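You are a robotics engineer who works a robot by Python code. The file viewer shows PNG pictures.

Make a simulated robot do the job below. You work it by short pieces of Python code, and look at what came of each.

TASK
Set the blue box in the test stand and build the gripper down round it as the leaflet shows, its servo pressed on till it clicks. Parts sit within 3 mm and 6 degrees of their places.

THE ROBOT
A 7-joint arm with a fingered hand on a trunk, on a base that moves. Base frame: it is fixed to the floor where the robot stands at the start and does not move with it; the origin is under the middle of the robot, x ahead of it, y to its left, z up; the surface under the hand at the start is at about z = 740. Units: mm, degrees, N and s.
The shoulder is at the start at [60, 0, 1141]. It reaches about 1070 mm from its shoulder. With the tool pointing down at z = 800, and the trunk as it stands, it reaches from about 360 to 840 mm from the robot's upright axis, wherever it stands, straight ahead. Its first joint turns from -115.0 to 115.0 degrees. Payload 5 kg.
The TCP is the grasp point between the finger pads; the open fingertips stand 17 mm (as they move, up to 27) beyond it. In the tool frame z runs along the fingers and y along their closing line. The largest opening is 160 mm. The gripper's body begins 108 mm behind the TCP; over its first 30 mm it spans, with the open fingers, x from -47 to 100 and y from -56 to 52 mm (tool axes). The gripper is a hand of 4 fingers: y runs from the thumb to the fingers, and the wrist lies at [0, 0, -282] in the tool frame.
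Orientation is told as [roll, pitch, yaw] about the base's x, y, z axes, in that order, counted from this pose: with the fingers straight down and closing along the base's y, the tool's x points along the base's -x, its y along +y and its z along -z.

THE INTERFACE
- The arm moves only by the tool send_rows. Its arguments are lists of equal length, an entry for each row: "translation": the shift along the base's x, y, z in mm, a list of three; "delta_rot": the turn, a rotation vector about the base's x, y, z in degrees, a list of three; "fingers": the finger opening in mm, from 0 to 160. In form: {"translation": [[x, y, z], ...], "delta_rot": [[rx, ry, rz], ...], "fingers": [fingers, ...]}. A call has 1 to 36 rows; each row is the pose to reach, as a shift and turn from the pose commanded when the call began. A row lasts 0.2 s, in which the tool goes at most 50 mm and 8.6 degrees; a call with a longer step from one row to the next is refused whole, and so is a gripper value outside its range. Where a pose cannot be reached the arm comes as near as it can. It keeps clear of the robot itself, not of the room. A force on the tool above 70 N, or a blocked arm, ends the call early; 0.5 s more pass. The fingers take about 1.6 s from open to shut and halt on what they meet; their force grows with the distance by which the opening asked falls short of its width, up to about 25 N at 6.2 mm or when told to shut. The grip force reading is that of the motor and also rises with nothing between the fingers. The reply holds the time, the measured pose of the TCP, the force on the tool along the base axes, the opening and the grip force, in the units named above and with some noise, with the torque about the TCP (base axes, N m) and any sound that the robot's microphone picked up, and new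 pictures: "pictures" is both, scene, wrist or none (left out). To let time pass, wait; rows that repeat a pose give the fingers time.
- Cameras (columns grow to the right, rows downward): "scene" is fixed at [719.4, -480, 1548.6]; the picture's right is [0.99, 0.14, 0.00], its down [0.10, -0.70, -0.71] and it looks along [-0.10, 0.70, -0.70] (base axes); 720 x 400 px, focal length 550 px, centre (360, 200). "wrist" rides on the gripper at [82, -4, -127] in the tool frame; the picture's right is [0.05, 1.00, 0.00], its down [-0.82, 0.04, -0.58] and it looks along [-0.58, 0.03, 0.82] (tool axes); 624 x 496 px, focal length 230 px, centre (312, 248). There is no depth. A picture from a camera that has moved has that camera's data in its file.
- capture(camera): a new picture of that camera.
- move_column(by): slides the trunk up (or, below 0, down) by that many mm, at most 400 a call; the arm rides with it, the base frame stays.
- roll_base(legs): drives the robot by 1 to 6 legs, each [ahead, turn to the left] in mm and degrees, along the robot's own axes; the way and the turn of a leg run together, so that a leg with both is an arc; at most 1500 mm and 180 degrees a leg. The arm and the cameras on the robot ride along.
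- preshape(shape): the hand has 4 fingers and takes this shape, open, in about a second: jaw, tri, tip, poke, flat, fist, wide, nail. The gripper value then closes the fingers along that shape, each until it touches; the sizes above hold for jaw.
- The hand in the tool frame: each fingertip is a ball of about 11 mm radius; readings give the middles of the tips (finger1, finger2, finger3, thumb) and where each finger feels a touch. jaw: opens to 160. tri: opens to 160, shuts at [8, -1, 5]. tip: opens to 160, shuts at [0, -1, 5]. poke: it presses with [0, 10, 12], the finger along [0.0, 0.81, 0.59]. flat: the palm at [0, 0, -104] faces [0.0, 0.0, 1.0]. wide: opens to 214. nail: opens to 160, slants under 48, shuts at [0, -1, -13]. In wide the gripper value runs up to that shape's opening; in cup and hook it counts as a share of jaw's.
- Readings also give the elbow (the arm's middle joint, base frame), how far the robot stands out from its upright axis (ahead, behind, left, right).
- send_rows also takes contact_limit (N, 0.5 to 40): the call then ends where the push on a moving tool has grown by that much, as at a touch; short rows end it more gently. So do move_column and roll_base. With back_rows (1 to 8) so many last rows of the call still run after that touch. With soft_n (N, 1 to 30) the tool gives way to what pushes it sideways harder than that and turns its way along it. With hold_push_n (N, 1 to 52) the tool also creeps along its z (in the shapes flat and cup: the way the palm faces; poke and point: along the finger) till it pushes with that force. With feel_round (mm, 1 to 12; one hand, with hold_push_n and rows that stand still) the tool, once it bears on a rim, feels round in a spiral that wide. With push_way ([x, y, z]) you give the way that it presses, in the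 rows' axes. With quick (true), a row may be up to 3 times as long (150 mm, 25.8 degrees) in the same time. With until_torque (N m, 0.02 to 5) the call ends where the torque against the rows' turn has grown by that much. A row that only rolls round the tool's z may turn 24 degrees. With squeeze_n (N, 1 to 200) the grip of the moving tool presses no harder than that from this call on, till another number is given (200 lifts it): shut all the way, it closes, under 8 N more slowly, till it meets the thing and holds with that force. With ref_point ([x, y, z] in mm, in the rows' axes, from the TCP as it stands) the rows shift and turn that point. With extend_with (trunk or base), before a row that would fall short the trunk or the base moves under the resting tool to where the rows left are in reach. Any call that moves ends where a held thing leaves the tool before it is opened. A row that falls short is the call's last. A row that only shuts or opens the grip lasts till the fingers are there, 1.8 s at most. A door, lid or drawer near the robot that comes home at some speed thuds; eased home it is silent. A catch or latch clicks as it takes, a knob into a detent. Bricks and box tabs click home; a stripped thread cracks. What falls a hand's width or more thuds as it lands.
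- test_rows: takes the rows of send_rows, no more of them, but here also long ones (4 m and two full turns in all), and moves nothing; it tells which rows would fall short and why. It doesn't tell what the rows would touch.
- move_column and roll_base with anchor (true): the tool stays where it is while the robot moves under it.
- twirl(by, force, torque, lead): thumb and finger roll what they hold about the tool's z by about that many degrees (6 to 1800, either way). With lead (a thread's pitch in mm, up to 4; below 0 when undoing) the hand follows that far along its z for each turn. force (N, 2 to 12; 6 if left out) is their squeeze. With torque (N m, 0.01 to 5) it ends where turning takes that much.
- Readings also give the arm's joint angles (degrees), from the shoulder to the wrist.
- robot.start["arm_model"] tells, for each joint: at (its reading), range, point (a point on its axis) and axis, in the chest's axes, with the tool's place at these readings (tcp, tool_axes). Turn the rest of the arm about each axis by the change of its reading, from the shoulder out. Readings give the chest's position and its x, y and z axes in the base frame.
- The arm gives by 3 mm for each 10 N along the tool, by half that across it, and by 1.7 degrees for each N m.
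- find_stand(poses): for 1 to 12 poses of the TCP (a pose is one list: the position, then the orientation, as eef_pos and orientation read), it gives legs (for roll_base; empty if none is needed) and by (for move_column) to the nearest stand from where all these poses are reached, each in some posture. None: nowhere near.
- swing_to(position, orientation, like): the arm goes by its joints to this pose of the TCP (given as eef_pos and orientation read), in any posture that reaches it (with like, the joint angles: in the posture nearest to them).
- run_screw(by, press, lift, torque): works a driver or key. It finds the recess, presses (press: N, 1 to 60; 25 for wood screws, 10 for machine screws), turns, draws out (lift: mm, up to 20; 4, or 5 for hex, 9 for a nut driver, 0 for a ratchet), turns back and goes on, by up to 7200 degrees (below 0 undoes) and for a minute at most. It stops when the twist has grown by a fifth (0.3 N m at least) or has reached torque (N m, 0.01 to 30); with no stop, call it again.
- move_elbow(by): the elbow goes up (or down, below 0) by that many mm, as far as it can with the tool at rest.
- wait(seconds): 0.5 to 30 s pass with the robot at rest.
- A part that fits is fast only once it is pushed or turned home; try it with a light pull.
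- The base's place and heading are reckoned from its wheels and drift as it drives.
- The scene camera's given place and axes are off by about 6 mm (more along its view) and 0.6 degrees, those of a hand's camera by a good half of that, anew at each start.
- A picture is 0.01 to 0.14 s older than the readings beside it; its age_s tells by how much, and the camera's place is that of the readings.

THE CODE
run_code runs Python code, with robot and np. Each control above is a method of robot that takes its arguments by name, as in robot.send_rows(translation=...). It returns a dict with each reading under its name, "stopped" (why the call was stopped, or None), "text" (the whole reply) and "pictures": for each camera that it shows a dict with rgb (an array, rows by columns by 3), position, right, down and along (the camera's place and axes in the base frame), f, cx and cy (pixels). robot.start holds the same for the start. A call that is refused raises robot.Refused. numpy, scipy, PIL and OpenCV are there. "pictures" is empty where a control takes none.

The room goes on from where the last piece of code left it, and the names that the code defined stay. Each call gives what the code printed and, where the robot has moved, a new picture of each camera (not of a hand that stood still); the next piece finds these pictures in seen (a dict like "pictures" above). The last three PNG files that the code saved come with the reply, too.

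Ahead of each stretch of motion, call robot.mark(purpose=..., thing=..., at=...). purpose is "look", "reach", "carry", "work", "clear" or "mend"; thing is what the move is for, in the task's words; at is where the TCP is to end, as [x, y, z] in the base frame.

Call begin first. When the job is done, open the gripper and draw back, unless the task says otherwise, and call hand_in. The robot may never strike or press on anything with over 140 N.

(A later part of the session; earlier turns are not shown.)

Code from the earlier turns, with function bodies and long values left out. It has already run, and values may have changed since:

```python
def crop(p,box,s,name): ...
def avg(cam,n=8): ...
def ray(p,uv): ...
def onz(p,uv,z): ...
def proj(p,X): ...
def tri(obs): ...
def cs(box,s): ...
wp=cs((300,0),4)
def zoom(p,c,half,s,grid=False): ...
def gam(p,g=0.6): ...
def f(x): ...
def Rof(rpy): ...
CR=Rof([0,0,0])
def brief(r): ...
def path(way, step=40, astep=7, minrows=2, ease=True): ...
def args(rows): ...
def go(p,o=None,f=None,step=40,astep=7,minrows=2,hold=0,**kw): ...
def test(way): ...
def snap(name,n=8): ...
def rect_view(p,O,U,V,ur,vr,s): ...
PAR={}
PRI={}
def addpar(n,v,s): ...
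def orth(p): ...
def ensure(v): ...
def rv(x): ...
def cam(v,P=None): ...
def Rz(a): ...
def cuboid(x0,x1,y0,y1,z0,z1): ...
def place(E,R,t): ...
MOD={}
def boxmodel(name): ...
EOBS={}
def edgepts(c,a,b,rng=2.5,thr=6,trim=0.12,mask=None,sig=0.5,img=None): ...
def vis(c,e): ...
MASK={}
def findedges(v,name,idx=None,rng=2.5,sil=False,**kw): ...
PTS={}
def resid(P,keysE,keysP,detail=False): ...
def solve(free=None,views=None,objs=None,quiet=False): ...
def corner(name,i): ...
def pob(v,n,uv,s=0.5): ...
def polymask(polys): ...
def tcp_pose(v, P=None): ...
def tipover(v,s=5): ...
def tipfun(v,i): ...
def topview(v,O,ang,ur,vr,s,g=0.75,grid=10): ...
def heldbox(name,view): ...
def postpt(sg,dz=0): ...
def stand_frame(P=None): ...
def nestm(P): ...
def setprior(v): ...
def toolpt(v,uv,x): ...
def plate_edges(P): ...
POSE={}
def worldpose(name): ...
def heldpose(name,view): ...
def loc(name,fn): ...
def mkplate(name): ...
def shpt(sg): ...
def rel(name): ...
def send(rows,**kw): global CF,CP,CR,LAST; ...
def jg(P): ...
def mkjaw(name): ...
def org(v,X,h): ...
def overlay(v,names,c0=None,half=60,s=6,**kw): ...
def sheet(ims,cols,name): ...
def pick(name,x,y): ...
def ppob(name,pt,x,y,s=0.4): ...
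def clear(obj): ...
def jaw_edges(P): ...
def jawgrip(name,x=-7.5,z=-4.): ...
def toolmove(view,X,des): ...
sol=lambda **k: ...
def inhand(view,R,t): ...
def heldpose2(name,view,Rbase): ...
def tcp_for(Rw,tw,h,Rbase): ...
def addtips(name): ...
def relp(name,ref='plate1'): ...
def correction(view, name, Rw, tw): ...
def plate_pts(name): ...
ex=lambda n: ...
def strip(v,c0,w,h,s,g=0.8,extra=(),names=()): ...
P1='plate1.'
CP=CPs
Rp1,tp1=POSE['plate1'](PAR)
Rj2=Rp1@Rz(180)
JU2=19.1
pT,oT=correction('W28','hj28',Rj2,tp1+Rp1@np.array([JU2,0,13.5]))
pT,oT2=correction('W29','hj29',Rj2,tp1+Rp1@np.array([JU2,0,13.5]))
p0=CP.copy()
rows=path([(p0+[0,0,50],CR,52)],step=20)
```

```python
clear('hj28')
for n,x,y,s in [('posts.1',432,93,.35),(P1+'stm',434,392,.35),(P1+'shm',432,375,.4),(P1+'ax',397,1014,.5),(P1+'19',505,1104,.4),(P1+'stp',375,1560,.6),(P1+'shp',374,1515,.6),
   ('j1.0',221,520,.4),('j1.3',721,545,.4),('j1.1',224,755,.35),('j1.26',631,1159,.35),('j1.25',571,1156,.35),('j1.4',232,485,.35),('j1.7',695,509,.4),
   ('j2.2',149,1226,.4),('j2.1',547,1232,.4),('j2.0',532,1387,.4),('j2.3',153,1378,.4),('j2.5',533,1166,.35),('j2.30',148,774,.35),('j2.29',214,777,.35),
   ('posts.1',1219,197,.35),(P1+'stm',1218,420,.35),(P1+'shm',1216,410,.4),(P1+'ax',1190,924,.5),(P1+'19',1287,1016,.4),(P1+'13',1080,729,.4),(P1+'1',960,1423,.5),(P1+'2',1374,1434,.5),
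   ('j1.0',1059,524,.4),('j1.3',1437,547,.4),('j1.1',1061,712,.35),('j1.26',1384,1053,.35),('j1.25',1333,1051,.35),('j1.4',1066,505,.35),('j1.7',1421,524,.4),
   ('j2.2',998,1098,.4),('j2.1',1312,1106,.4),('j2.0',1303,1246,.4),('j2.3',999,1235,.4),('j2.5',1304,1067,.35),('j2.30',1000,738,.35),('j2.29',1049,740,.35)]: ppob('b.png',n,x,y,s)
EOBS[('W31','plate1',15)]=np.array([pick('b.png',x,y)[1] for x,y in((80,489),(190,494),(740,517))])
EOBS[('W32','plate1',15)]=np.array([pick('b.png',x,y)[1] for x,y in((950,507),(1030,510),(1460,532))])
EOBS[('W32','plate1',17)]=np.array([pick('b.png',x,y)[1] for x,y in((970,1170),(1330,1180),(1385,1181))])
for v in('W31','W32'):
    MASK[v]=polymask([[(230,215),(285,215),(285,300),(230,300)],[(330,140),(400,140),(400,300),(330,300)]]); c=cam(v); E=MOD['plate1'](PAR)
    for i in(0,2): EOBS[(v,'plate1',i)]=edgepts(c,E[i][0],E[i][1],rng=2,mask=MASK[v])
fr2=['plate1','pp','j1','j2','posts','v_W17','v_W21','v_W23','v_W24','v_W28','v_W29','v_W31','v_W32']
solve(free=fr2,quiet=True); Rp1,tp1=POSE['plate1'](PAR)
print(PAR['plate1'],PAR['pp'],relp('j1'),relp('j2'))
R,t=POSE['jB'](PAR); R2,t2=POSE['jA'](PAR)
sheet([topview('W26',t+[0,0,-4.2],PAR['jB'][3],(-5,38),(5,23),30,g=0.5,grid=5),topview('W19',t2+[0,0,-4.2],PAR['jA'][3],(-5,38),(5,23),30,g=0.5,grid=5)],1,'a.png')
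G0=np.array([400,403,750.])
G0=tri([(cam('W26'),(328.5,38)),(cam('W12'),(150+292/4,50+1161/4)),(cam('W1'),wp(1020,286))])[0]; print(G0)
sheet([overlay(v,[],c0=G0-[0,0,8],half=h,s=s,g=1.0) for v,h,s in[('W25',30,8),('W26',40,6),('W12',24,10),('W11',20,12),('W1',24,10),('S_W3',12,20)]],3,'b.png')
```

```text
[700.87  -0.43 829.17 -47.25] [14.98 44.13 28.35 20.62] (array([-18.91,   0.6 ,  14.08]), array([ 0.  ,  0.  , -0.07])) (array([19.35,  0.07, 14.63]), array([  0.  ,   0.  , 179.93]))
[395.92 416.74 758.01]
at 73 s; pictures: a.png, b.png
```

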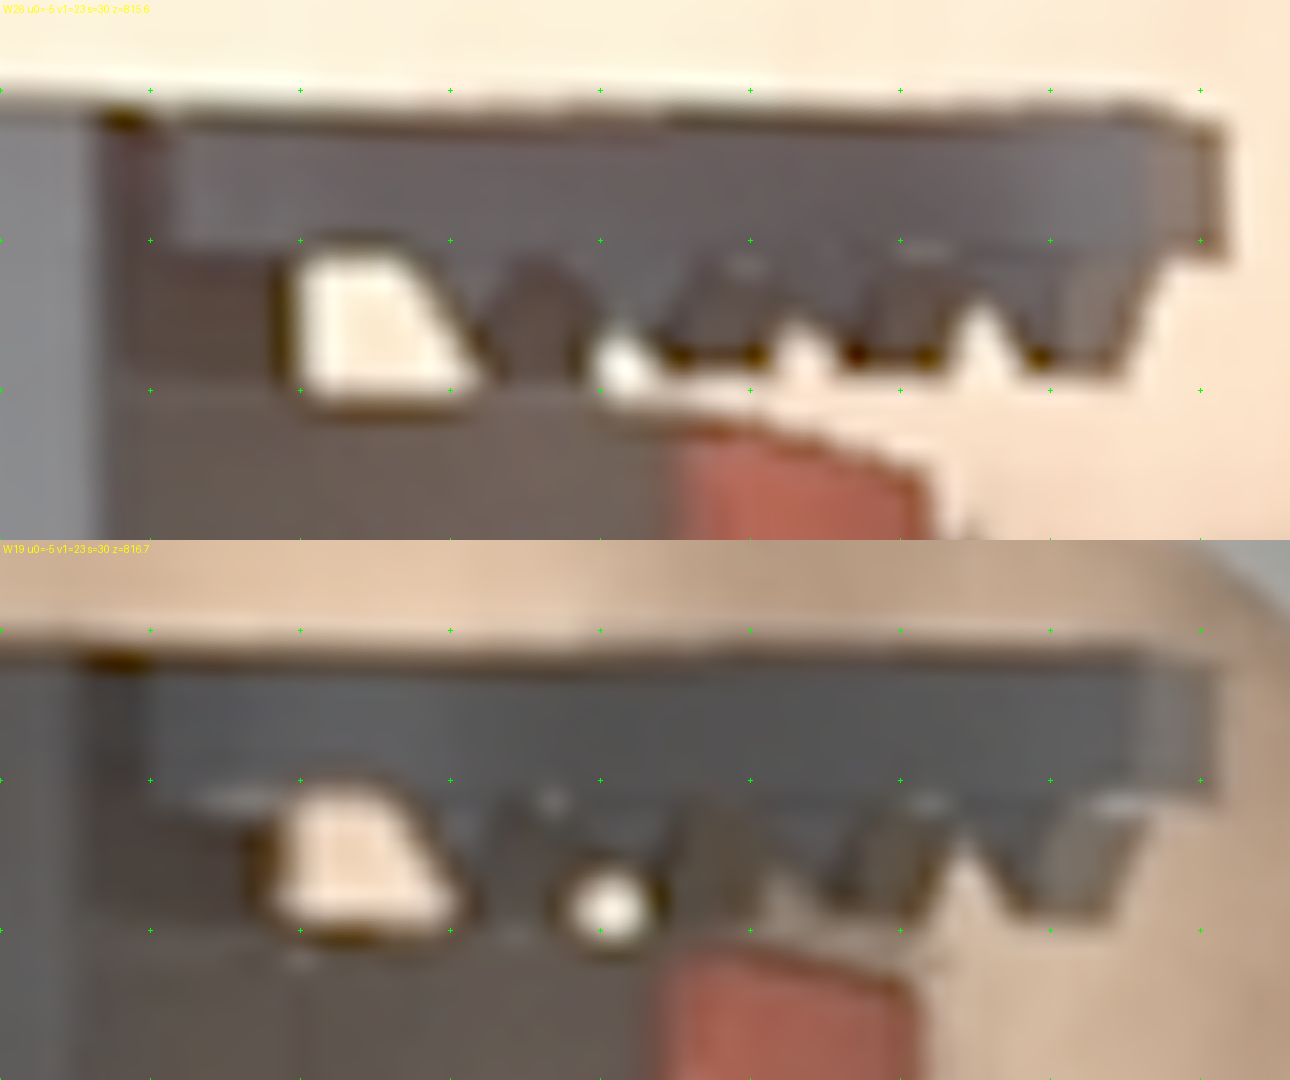

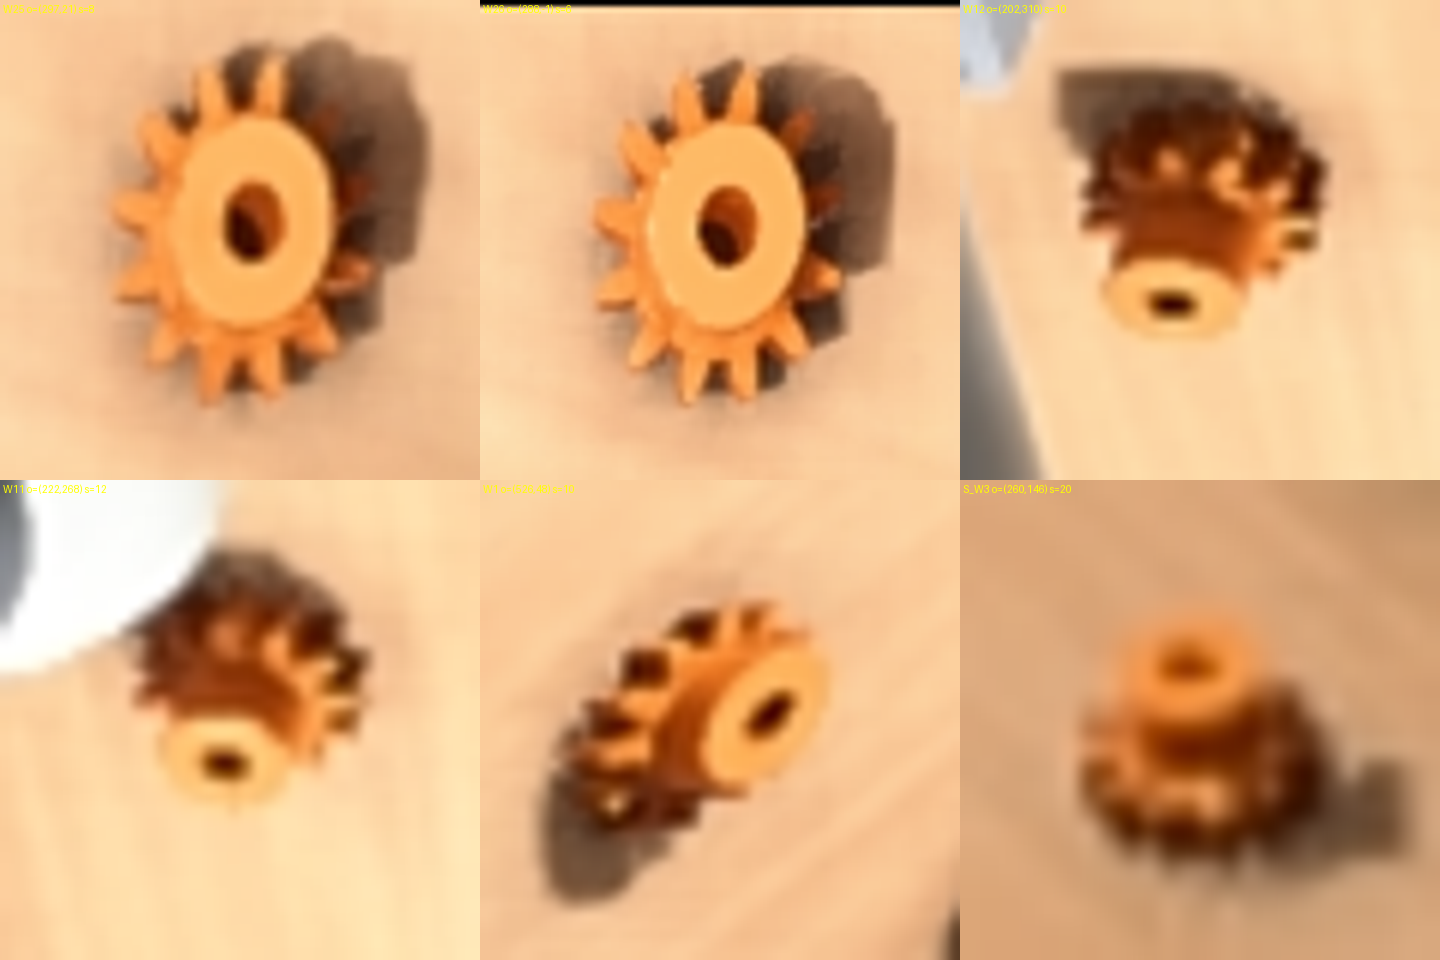

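```python
addpar('g0',[396,417,758.5,0],[10,10,10,30]); worldpose('g0')
addpar('gg',[19,9,14,7.7],[4,3,1,1])   # height, teeth height, outer r, hub r
def mkgear(name):
    PTS[name+'.top']=loc(name,lambda P:[0,0,0])
    for k in range(12):
        a=np.radians(30*k)
        PTS[f'{name}.t{k}']=loc(name,lambda P,a=a:[P['gg'][2]*np.cos(a),P['gg'][2]*np.sin(a),P['gg'][1]-P['gg'][0]])
        PTS[f'{name}.b{k}']=loc(name,lambda P,a=a:[P['gg'][2]*np.cos(a),P['gg'][2]*np.sin(a),-P['gg'][0]])
mkgear('g0')
for x,y in [(255,222),(728,226),(1173,303),(225,764),(771,712),(1189,665)]: ppob('b.png','g0.top',x,y,0.3)
findedges('W26','board',idx=[0,2,3],rng=2.5,thr=5)
solve(free=['g0','v_W26','v_W25','v_W12','v_W11'],quiet=True); print(PAR['g0'])
gz=PAR['g0'][:3]
sheet([topview(v,gz-[0,0,dz],0,(-18,18),(-18,18),14,g=1.2,grid=5) for dz in(0,10) for v in('W25','W26','W27')],3,'a.png')
c=cam('S')
for nm,uv,z in [('laptop corner',(285,143),750),('laptop l',(214,82),750),('laptop r',(358,100),750),('mouse l',(299,152),755),('mouse f',(314,163),745),('mouse r',(342,141),755),('pencil tip',(226,124),743),('pencil end',(168,106),743),('decoy',(408,160),743)]: print(nm,onz(c,uv,z))
im=topview('S_W25',np.array([0,0,745.]),0,(200,800),(150,650),2.4,grid=50); im.save('c.png')
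SV=np.array([560,370,755.])
sheet([overlay(v,[],c0=SV,half=h,s=s,g=0.6) for v,h,s in[('S_W25',30,12),('W2',45,8),('W11',60,6),('W12',72,5)]],2,'d.png')
```

```text
[396.36 416.8  758.54   0.  ]
laptop corner [411.82 473.   750.  ]
laptop l [169.67 691.44 750.  ]
laptop r [552.04 666.08 750.  ]
mouse l [452.04 440.6  755.  ]
mouse f [489.65 420.13 745.  ]
mouse r [540.31 493.03 755.  ]
pencil tip [252.63 531.   743.  ]
pencil end [ 87.33 581.02 743.  ]
decoy [694.02 462.88 743.  ]
at 73 s; pictures: a.png, c.png, d.png
```

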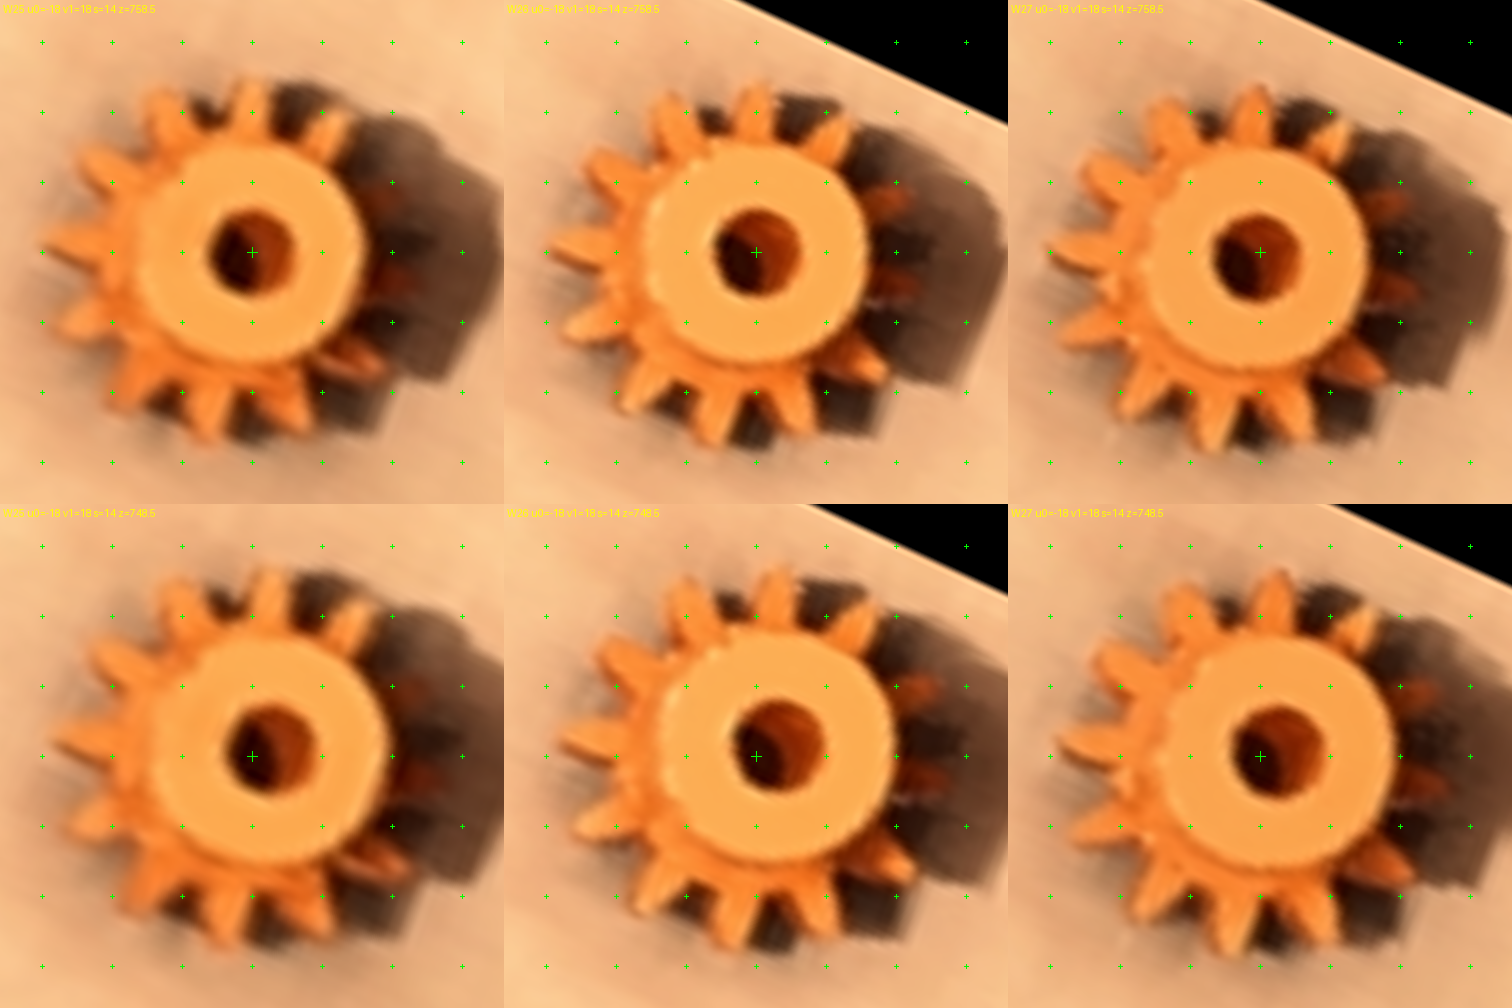

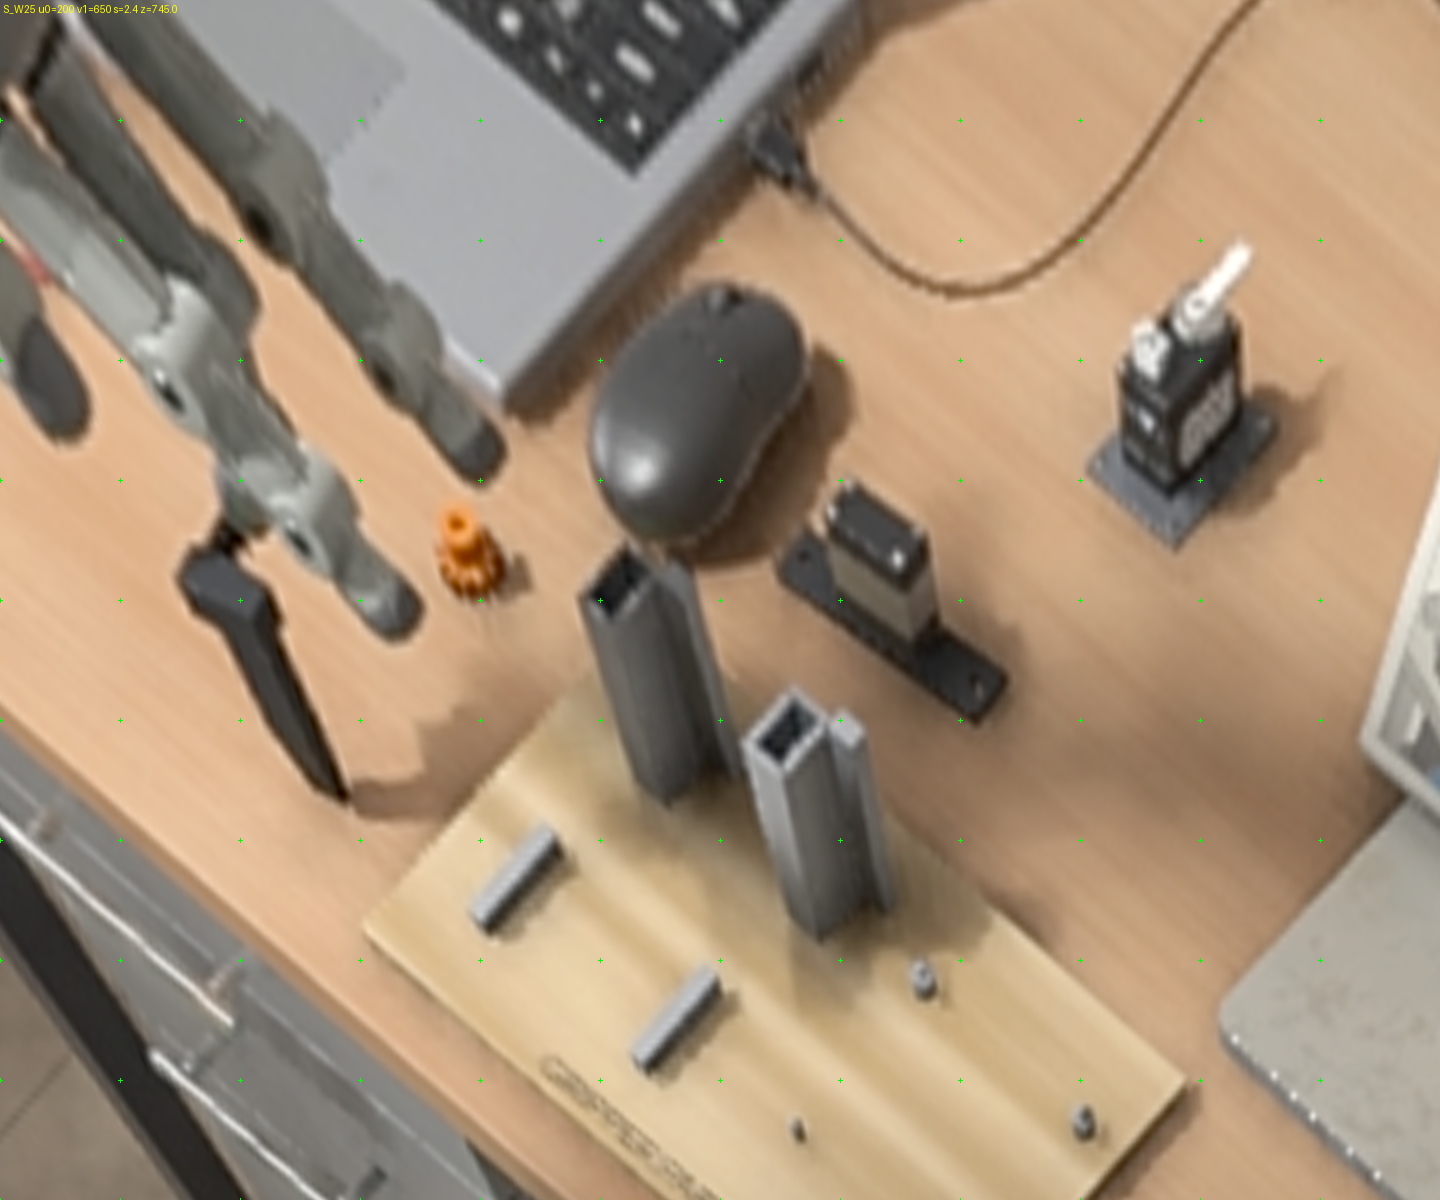

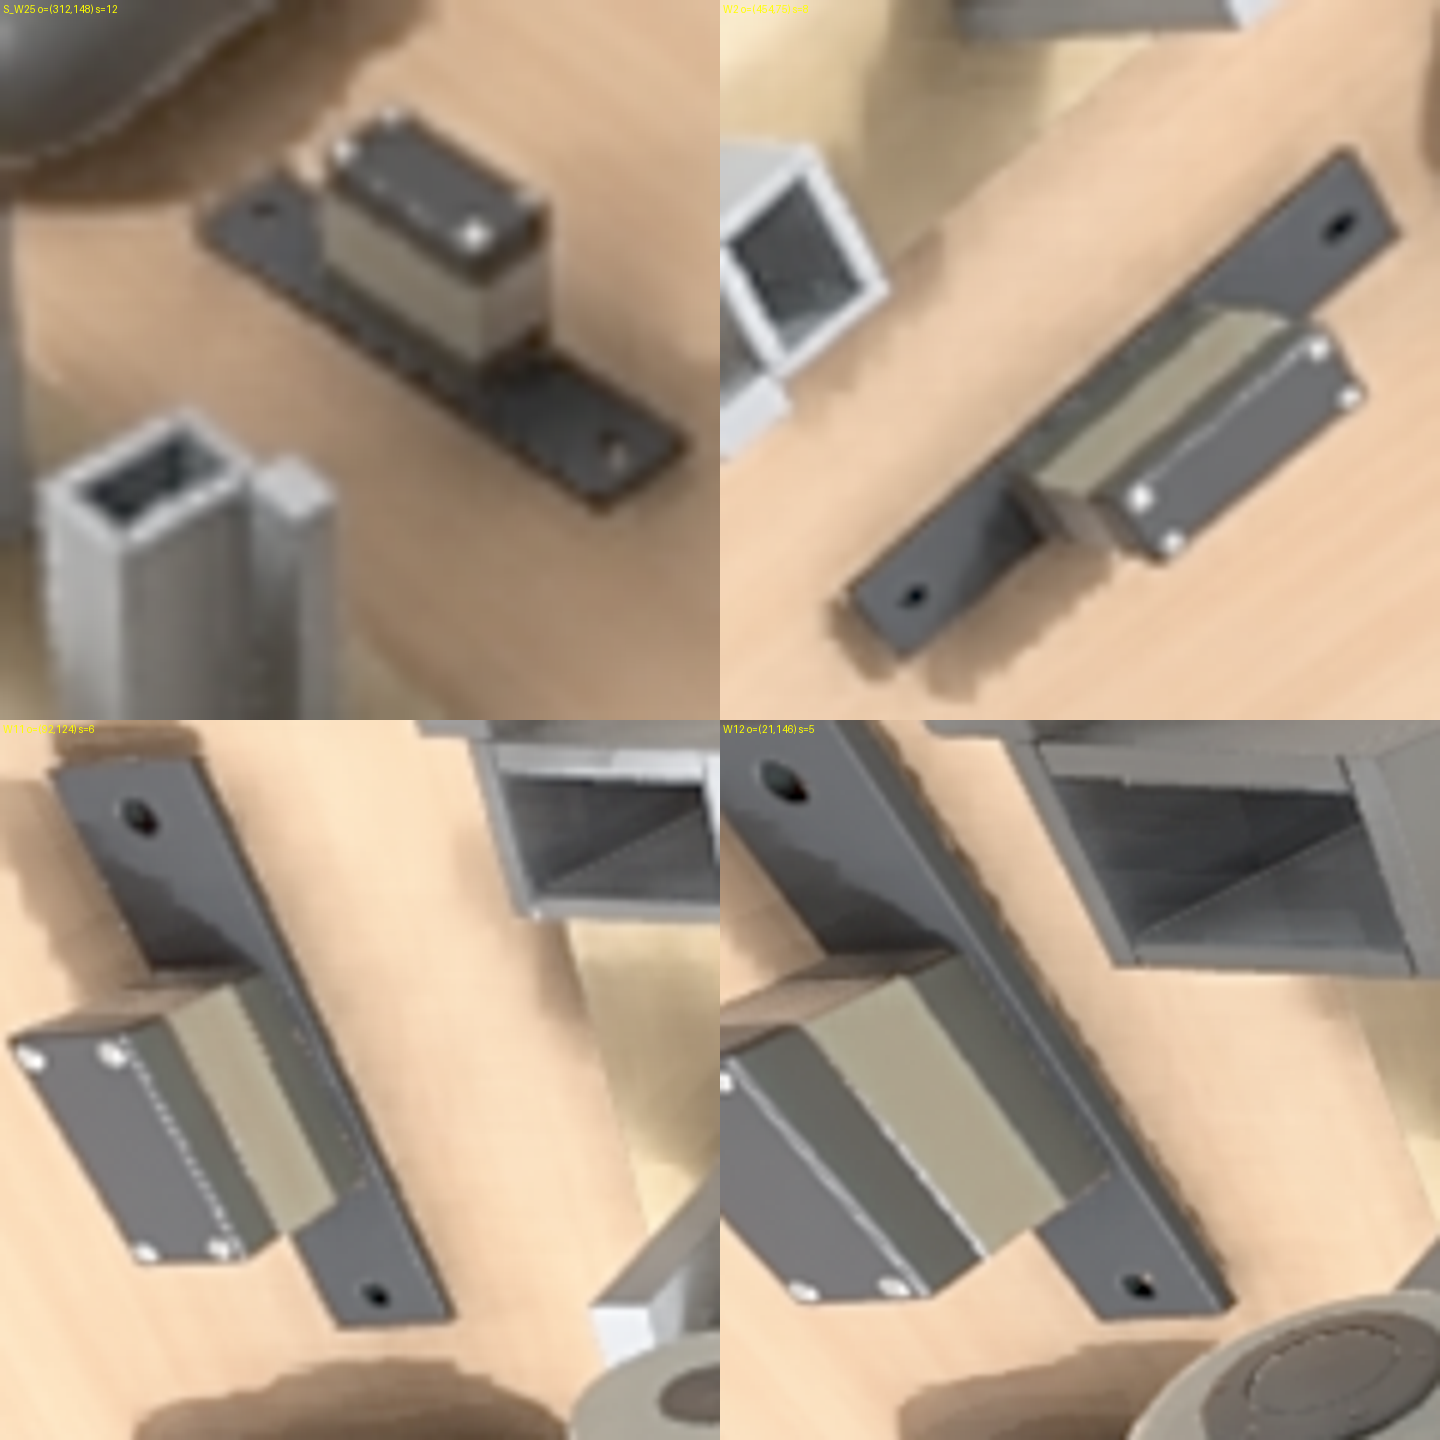

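```python
PAR['g0'][3]=23.3; PRI['g0']=(PAR['g0'].copy(),np.array([10,10,10,2]))
addpar('sg',[102,24,4,40,20,32,44,0],[6,4,2,3,2,6,1,2])  # bracket L,W,T, body L,W,H, hole u, body offset
def servo_edges(P):
    L,W,T,bl,bw,bh,hu,bo=P['sg']; return cuboid(-L/2,L/2,-W/2,W/2,-T,0)+cuboid(bo-bl/2,bo+bl/2,-bw/2,bw/2,0,bh)
def mkservo(name):
    MOD[name]=lambda P: place(servo_edges(P),*POSE[name](P))
    for i in range(24): PTS[f'{name}.{i}']=corner(name,i)
    PTS[name+'.hm']=loc(name,lambda P:[-P['sg'][6],0,0]); PTS[name+'.hp']=loc(name,lambda P:[P['sg'][6],0,0])
addpar('s0',[572,390,746,-37],[20,20,10,15]); worldpose('s0'); mkservo('s0')
for n,x,y,s in [('hm',264,208,.5),('hp',612,445,.6),('3',280,163,.7),('2',690,440,.7),('15',395,108,.7),('12',325,160,.7),('14',550,205,.7),
 ('hm',1339,226,.4),('hp',913,596,.4),('3',1403,234,.5),('2',903,662,.5),('15',1370,394,.5),('14',1162,565,.5),('12',1325,326,.6),
 ('hp',139,817,.4),('hm',376,1295,.4),('2',50,773,.5),('3',338,1330,.4),('0',450,1320,.5),('14',8,1041,.4),('15',139,1266,.4),('12',244,1261,.4),('13',120,1037,.5),('17',262,967,.5),('16',368,1181,.5),('18',150,974,.5),
 ('hp',784,781,.4),('hm',1137,1285,.4),('3',1102,1321,.4),('0',1226,1311,.5),('4',1237,1302,.5),('15',802,1305,.4),('12',929,1297,.4),('17',962,950,.4),('16',1112,1170,.5),('18',828,954,.4)]: ppob('d.png','s0.'+n,x,y,s)
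solve(free=['s0','sg'],objs=['s0'])
sheet([overlay(v,['s0'],c0=SV,half=h,s=s,g=0.6) for v,h,s in[('S_W25',30,12),('W2',45,8),('W11',60,6),('W12',72,5)]],2,'d.png')
```

```text
s0 [571.91 388.81 746.94 -36.13] +- [0.17 0.5  0.49 0.17]
sg [102.76  22.77   3.99  38.68  18.33  35.81  44.08   0.19] +- [0.46 0.42 0.58 0.23 0.26 0.22 0.2  0.17]
cost 65.83990919238701 bad: [(('W11', 's0.13'), array([-0.06, -0.85])), (('W11', 's0.16'), array([-0.4 , -0.91])), (('W11', 's0.18'), array([ 2.3 , -0.24])), (('W12', 's0.0'), array([-0.59,  0.85])), (('W12', 's0.18'), array([3.05, 0.57]))]
at 73 s; pictures: d.png
```

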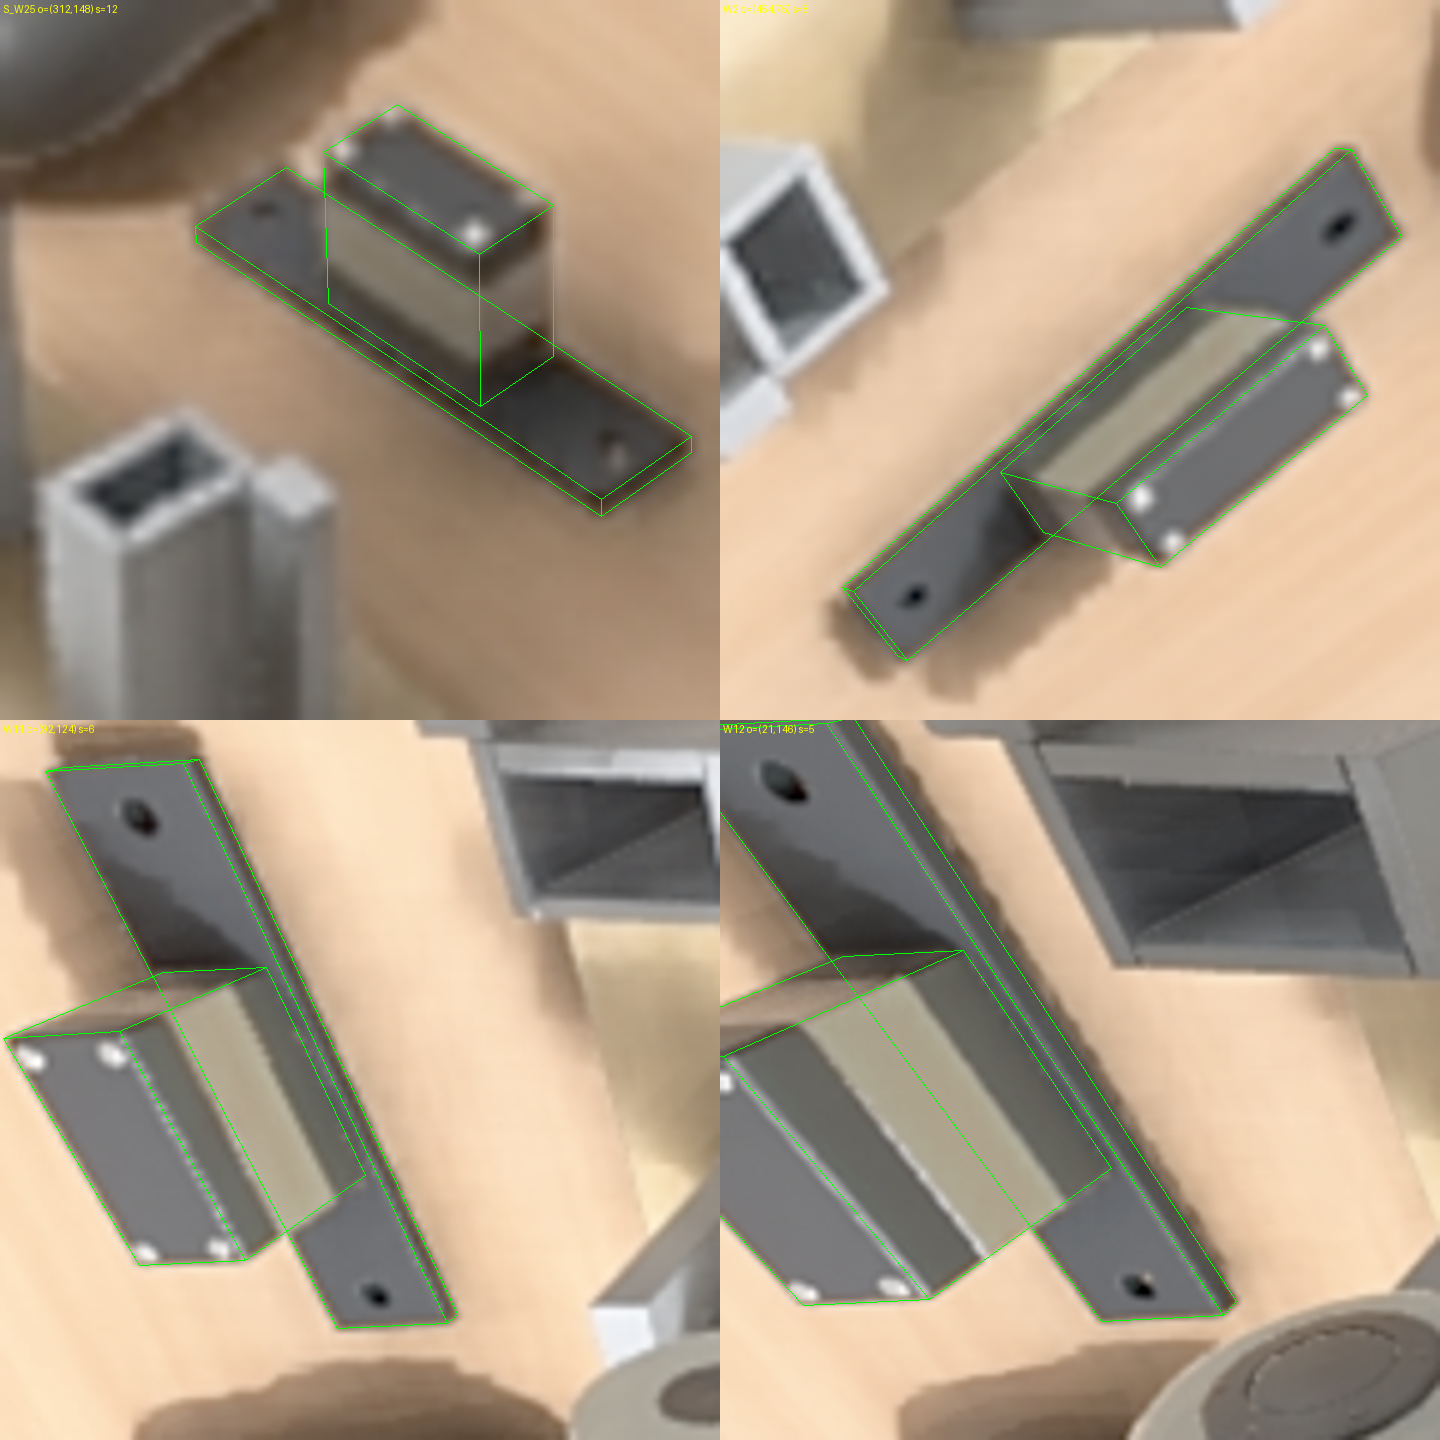

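```python
gz=PAR['g0'][:3].copy(); yawG=57.1; oriG=[3.0,0,yawG]
robot.mark(purpose="reach",thing="orange gear",at=(gz+[0,0,3.6]).tolist())
rows=path([([645,75,912],[2,0,-28],50),([445,355,890],[3,0,46],44),(gz+[3,-4,100],oriG,42),(gz+[0,0,50],oriG,40)],step=40,astep=7.5)
print(len(rows),robot.test_rows(**args(rows))['text'])
r=send(rows)
W33=snap('W33'); setprior('W33')
gex=lambda n:[PTS[f'{n}.top'](PAR)]+[PTS[f'{n}.t{k}'](PAR) for k in range(12)]
sheet([overlay('W33',[],c0=gz-[0,0,8],half=35,s=16,g=1.0,extra=gex('g0'))],1,'a.png')
sheet([overlay('S_W33',['j1','j2'],c0=tp1-[0,0,10],half=55,s=11,g=0.6)],1,'b.png')
```

```text
18 every row is in reach
fingertips at the last pose, as now bent (base frame): [[277.0, 459.0, 829.0], [367.0, 437.0, 804.0], [313.0, 507.0, 825.0], [429.0, 397.0, 802.0]]
t 77.0 stop: None | eef [395.9, 418.1, 808.5] [2.9, 0.1, 57.0] | cmd [396.36 416.8  808.54] [ 3.   0.  57.1] | F [0.0, 0.0, -0.5] M [0.0, -0.03, -0.01] | w 39.2 g 0.2
    fingertips: [[29.6, 124.8, -14.9], [-0.3, 30.5, 6.9], [-29.5, 123.5, -14.1], [-0.4, -33.0, 5.0]]
    joint angles: [-49.6, 38.2, 10.9, 115.7, -16.3, 31.4, -89.3]
    joints allow a turn about the tool's z of: [300.0, -110.0]
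W33 cam->tcp [397.3  417.46 808.82] eef [395.9, 418.1, 808.5] cmd [396.36 416.8  808.54]
at 77 s; pictures: scene, wrist, a.png, b.png
```

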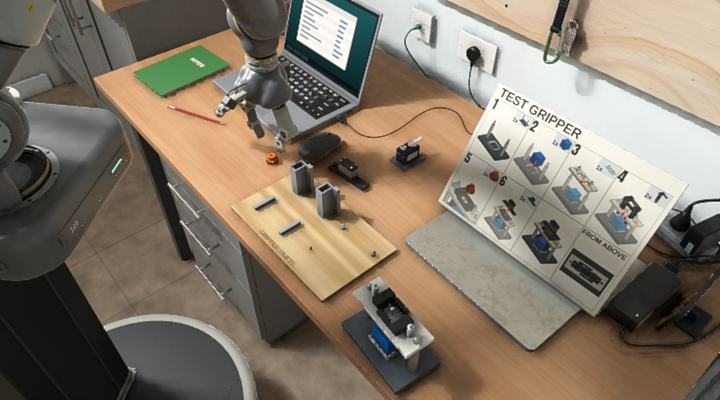

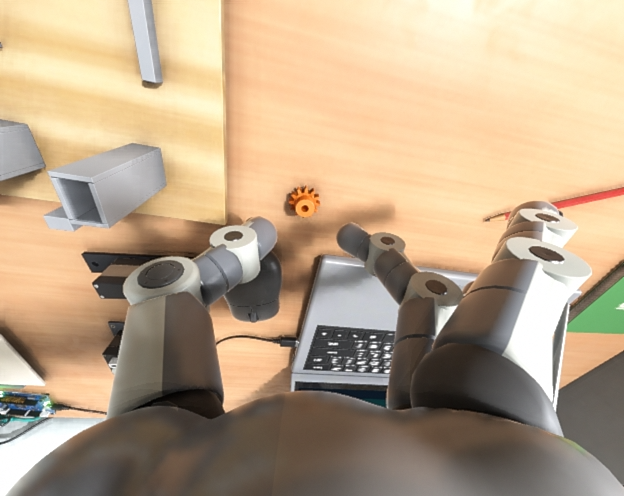

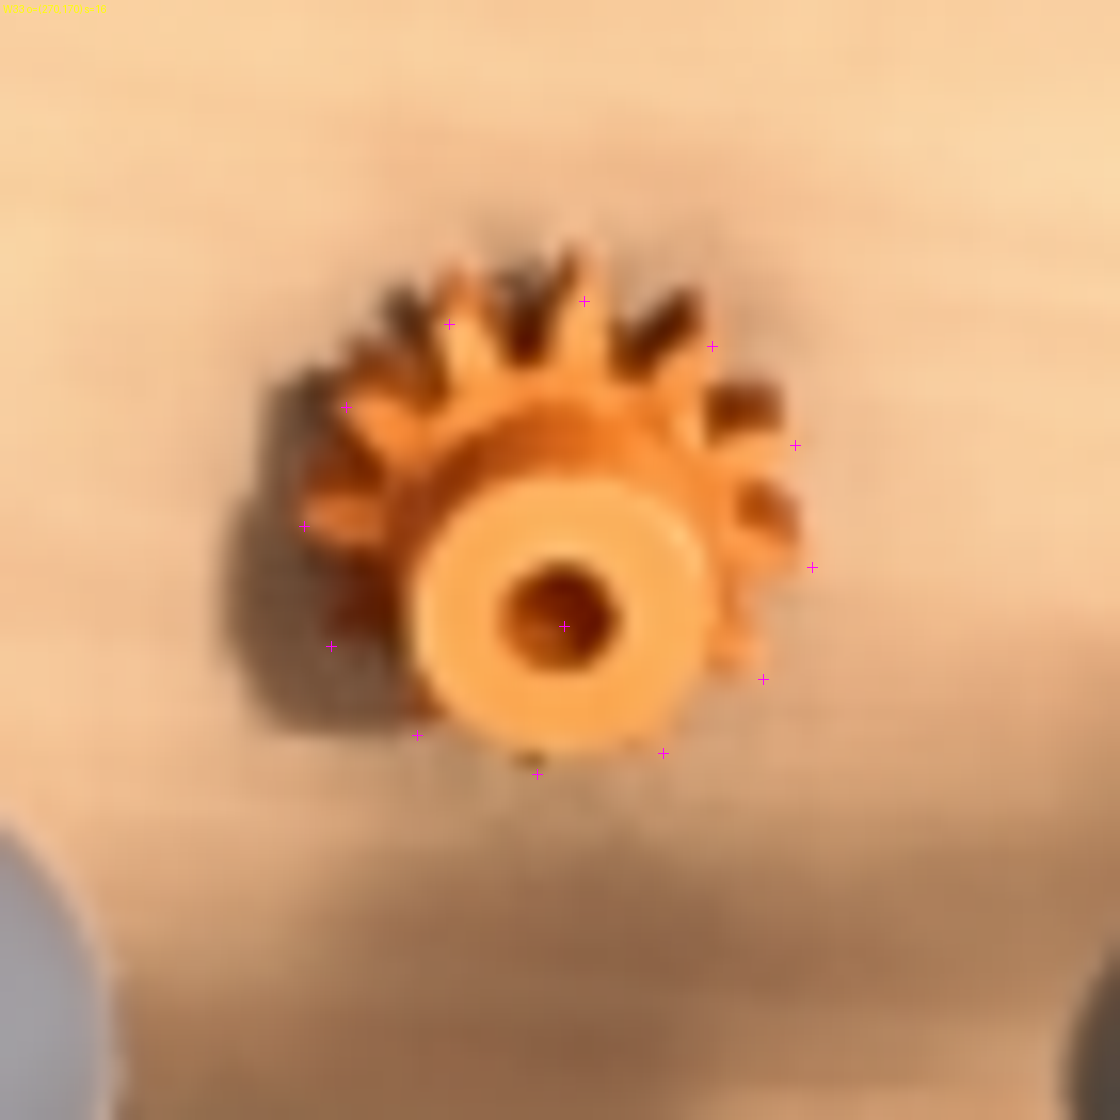

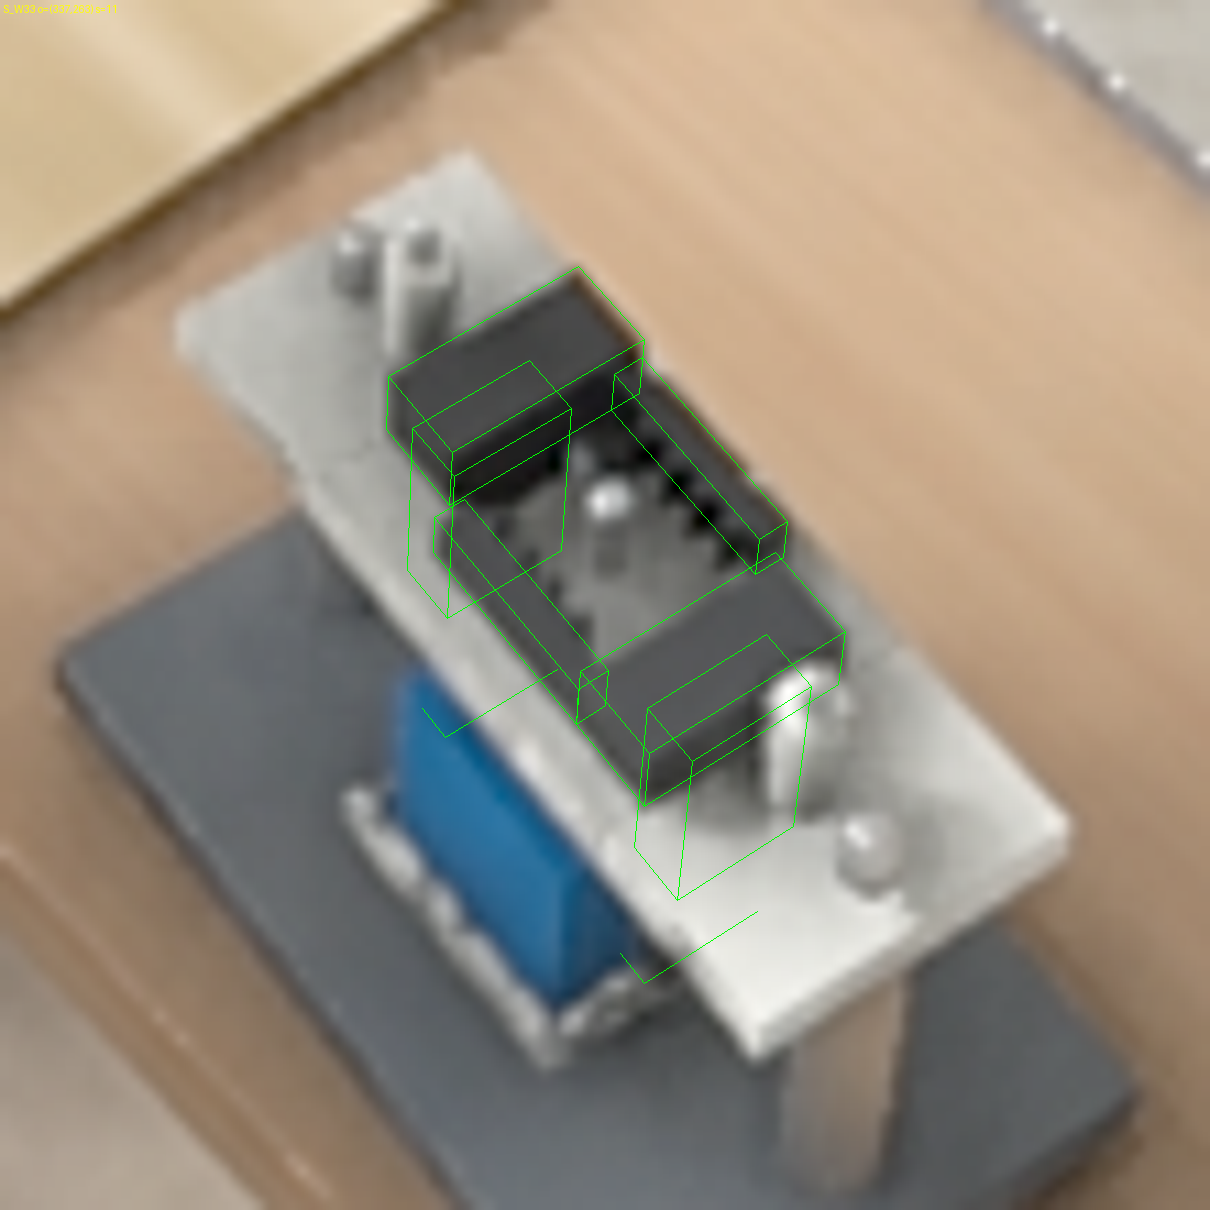

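```python
ppob('a.png','g0.top',561,616,0.25)
c=cam('W33')
for x,y in [(582,303),(452,322),(347,402),(306,519),(705,342),(790,440),(797,560)]:
    v,uv=pick('a.png',x,y); k=int(np.argmin([np.linalg.norm(proj(c,PTS[f'g0.t{k}'](PAR))-uv) for k in range(12)])); pob(v,f'g0.t{k}',uv,0.5)
for x,y in [(577,245),(455,268),(695,290),(778,385)]:
    v,uv=pick('a.png',x,y); k=int(np.argmin([np.linalg.norm(proj(c,PTS[f'g0.b{k}'](PAR))-uv) for k in range(12)])); pob(v,f'g0.b{k}',uv,0.5)
findedges('W33','board',idx=[2,3],rng=2.5,thr=5)
EOBS.pop(('W33','board',2),None)
solve(free=['g0','gg','v_W33'],objs=['g0','board'],quiet=True); print(PAR['g0'],PAR['gg'],tcp_pose('W33')[1]-CP)
gz=PAR['g0'][:3].copy()
tgt=toolmove('W33',gz-[0,0,1.3],[0,-1.0,4.8]); print(tgt)
rows=path([(tgt+[0,0,22],oriG,38),(tgt+[0,0,4],oriG,36)],step=14)
r=send(rows)
W34=snap('W34'); setprior('W34')
sheet([overlay('W34',[],c0=(306,225),half=50,s=12,g=1.0,extra=gex('g0'))],1,'a.png')
```

```text
[396.34 416.81 758.51  22.91] [17.94  8.14 13.62  7.7 ] [0.22 0.83 0.12]
[395.5  416.4  761.94]
t 78.3 stop: None | eef [397.1, 415.7, 765.7] [2.9, 0.1, 57.0] | cmd [395.5  416.4  765.94] [ 3.   0.  57.1] | F [0.4, -0.1, 0.5] M [-0.06, 0.03, 0.02] | w 35.8 g 0.1
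    fingertips: [[29.6, 124.8, -14.9], [-0.1, 29.0, 6.1], [-30.1, 124.7, -15.3], [-0.5, -32.1, 4.1]]
    joint angles: [-50.5, 43.6, 9.8, 114.6, -16.5, 26.2, -86.9]
    joints allow a turn about the tool's z of: [320.0, -120.0]
W34 cam->tcp [396.   417.46 764.52] eef [397.1, 415.7, 765.7] cmd [395.5  416.4  765.94]
at 78 s; pictures: scene, wrist, a.png
```

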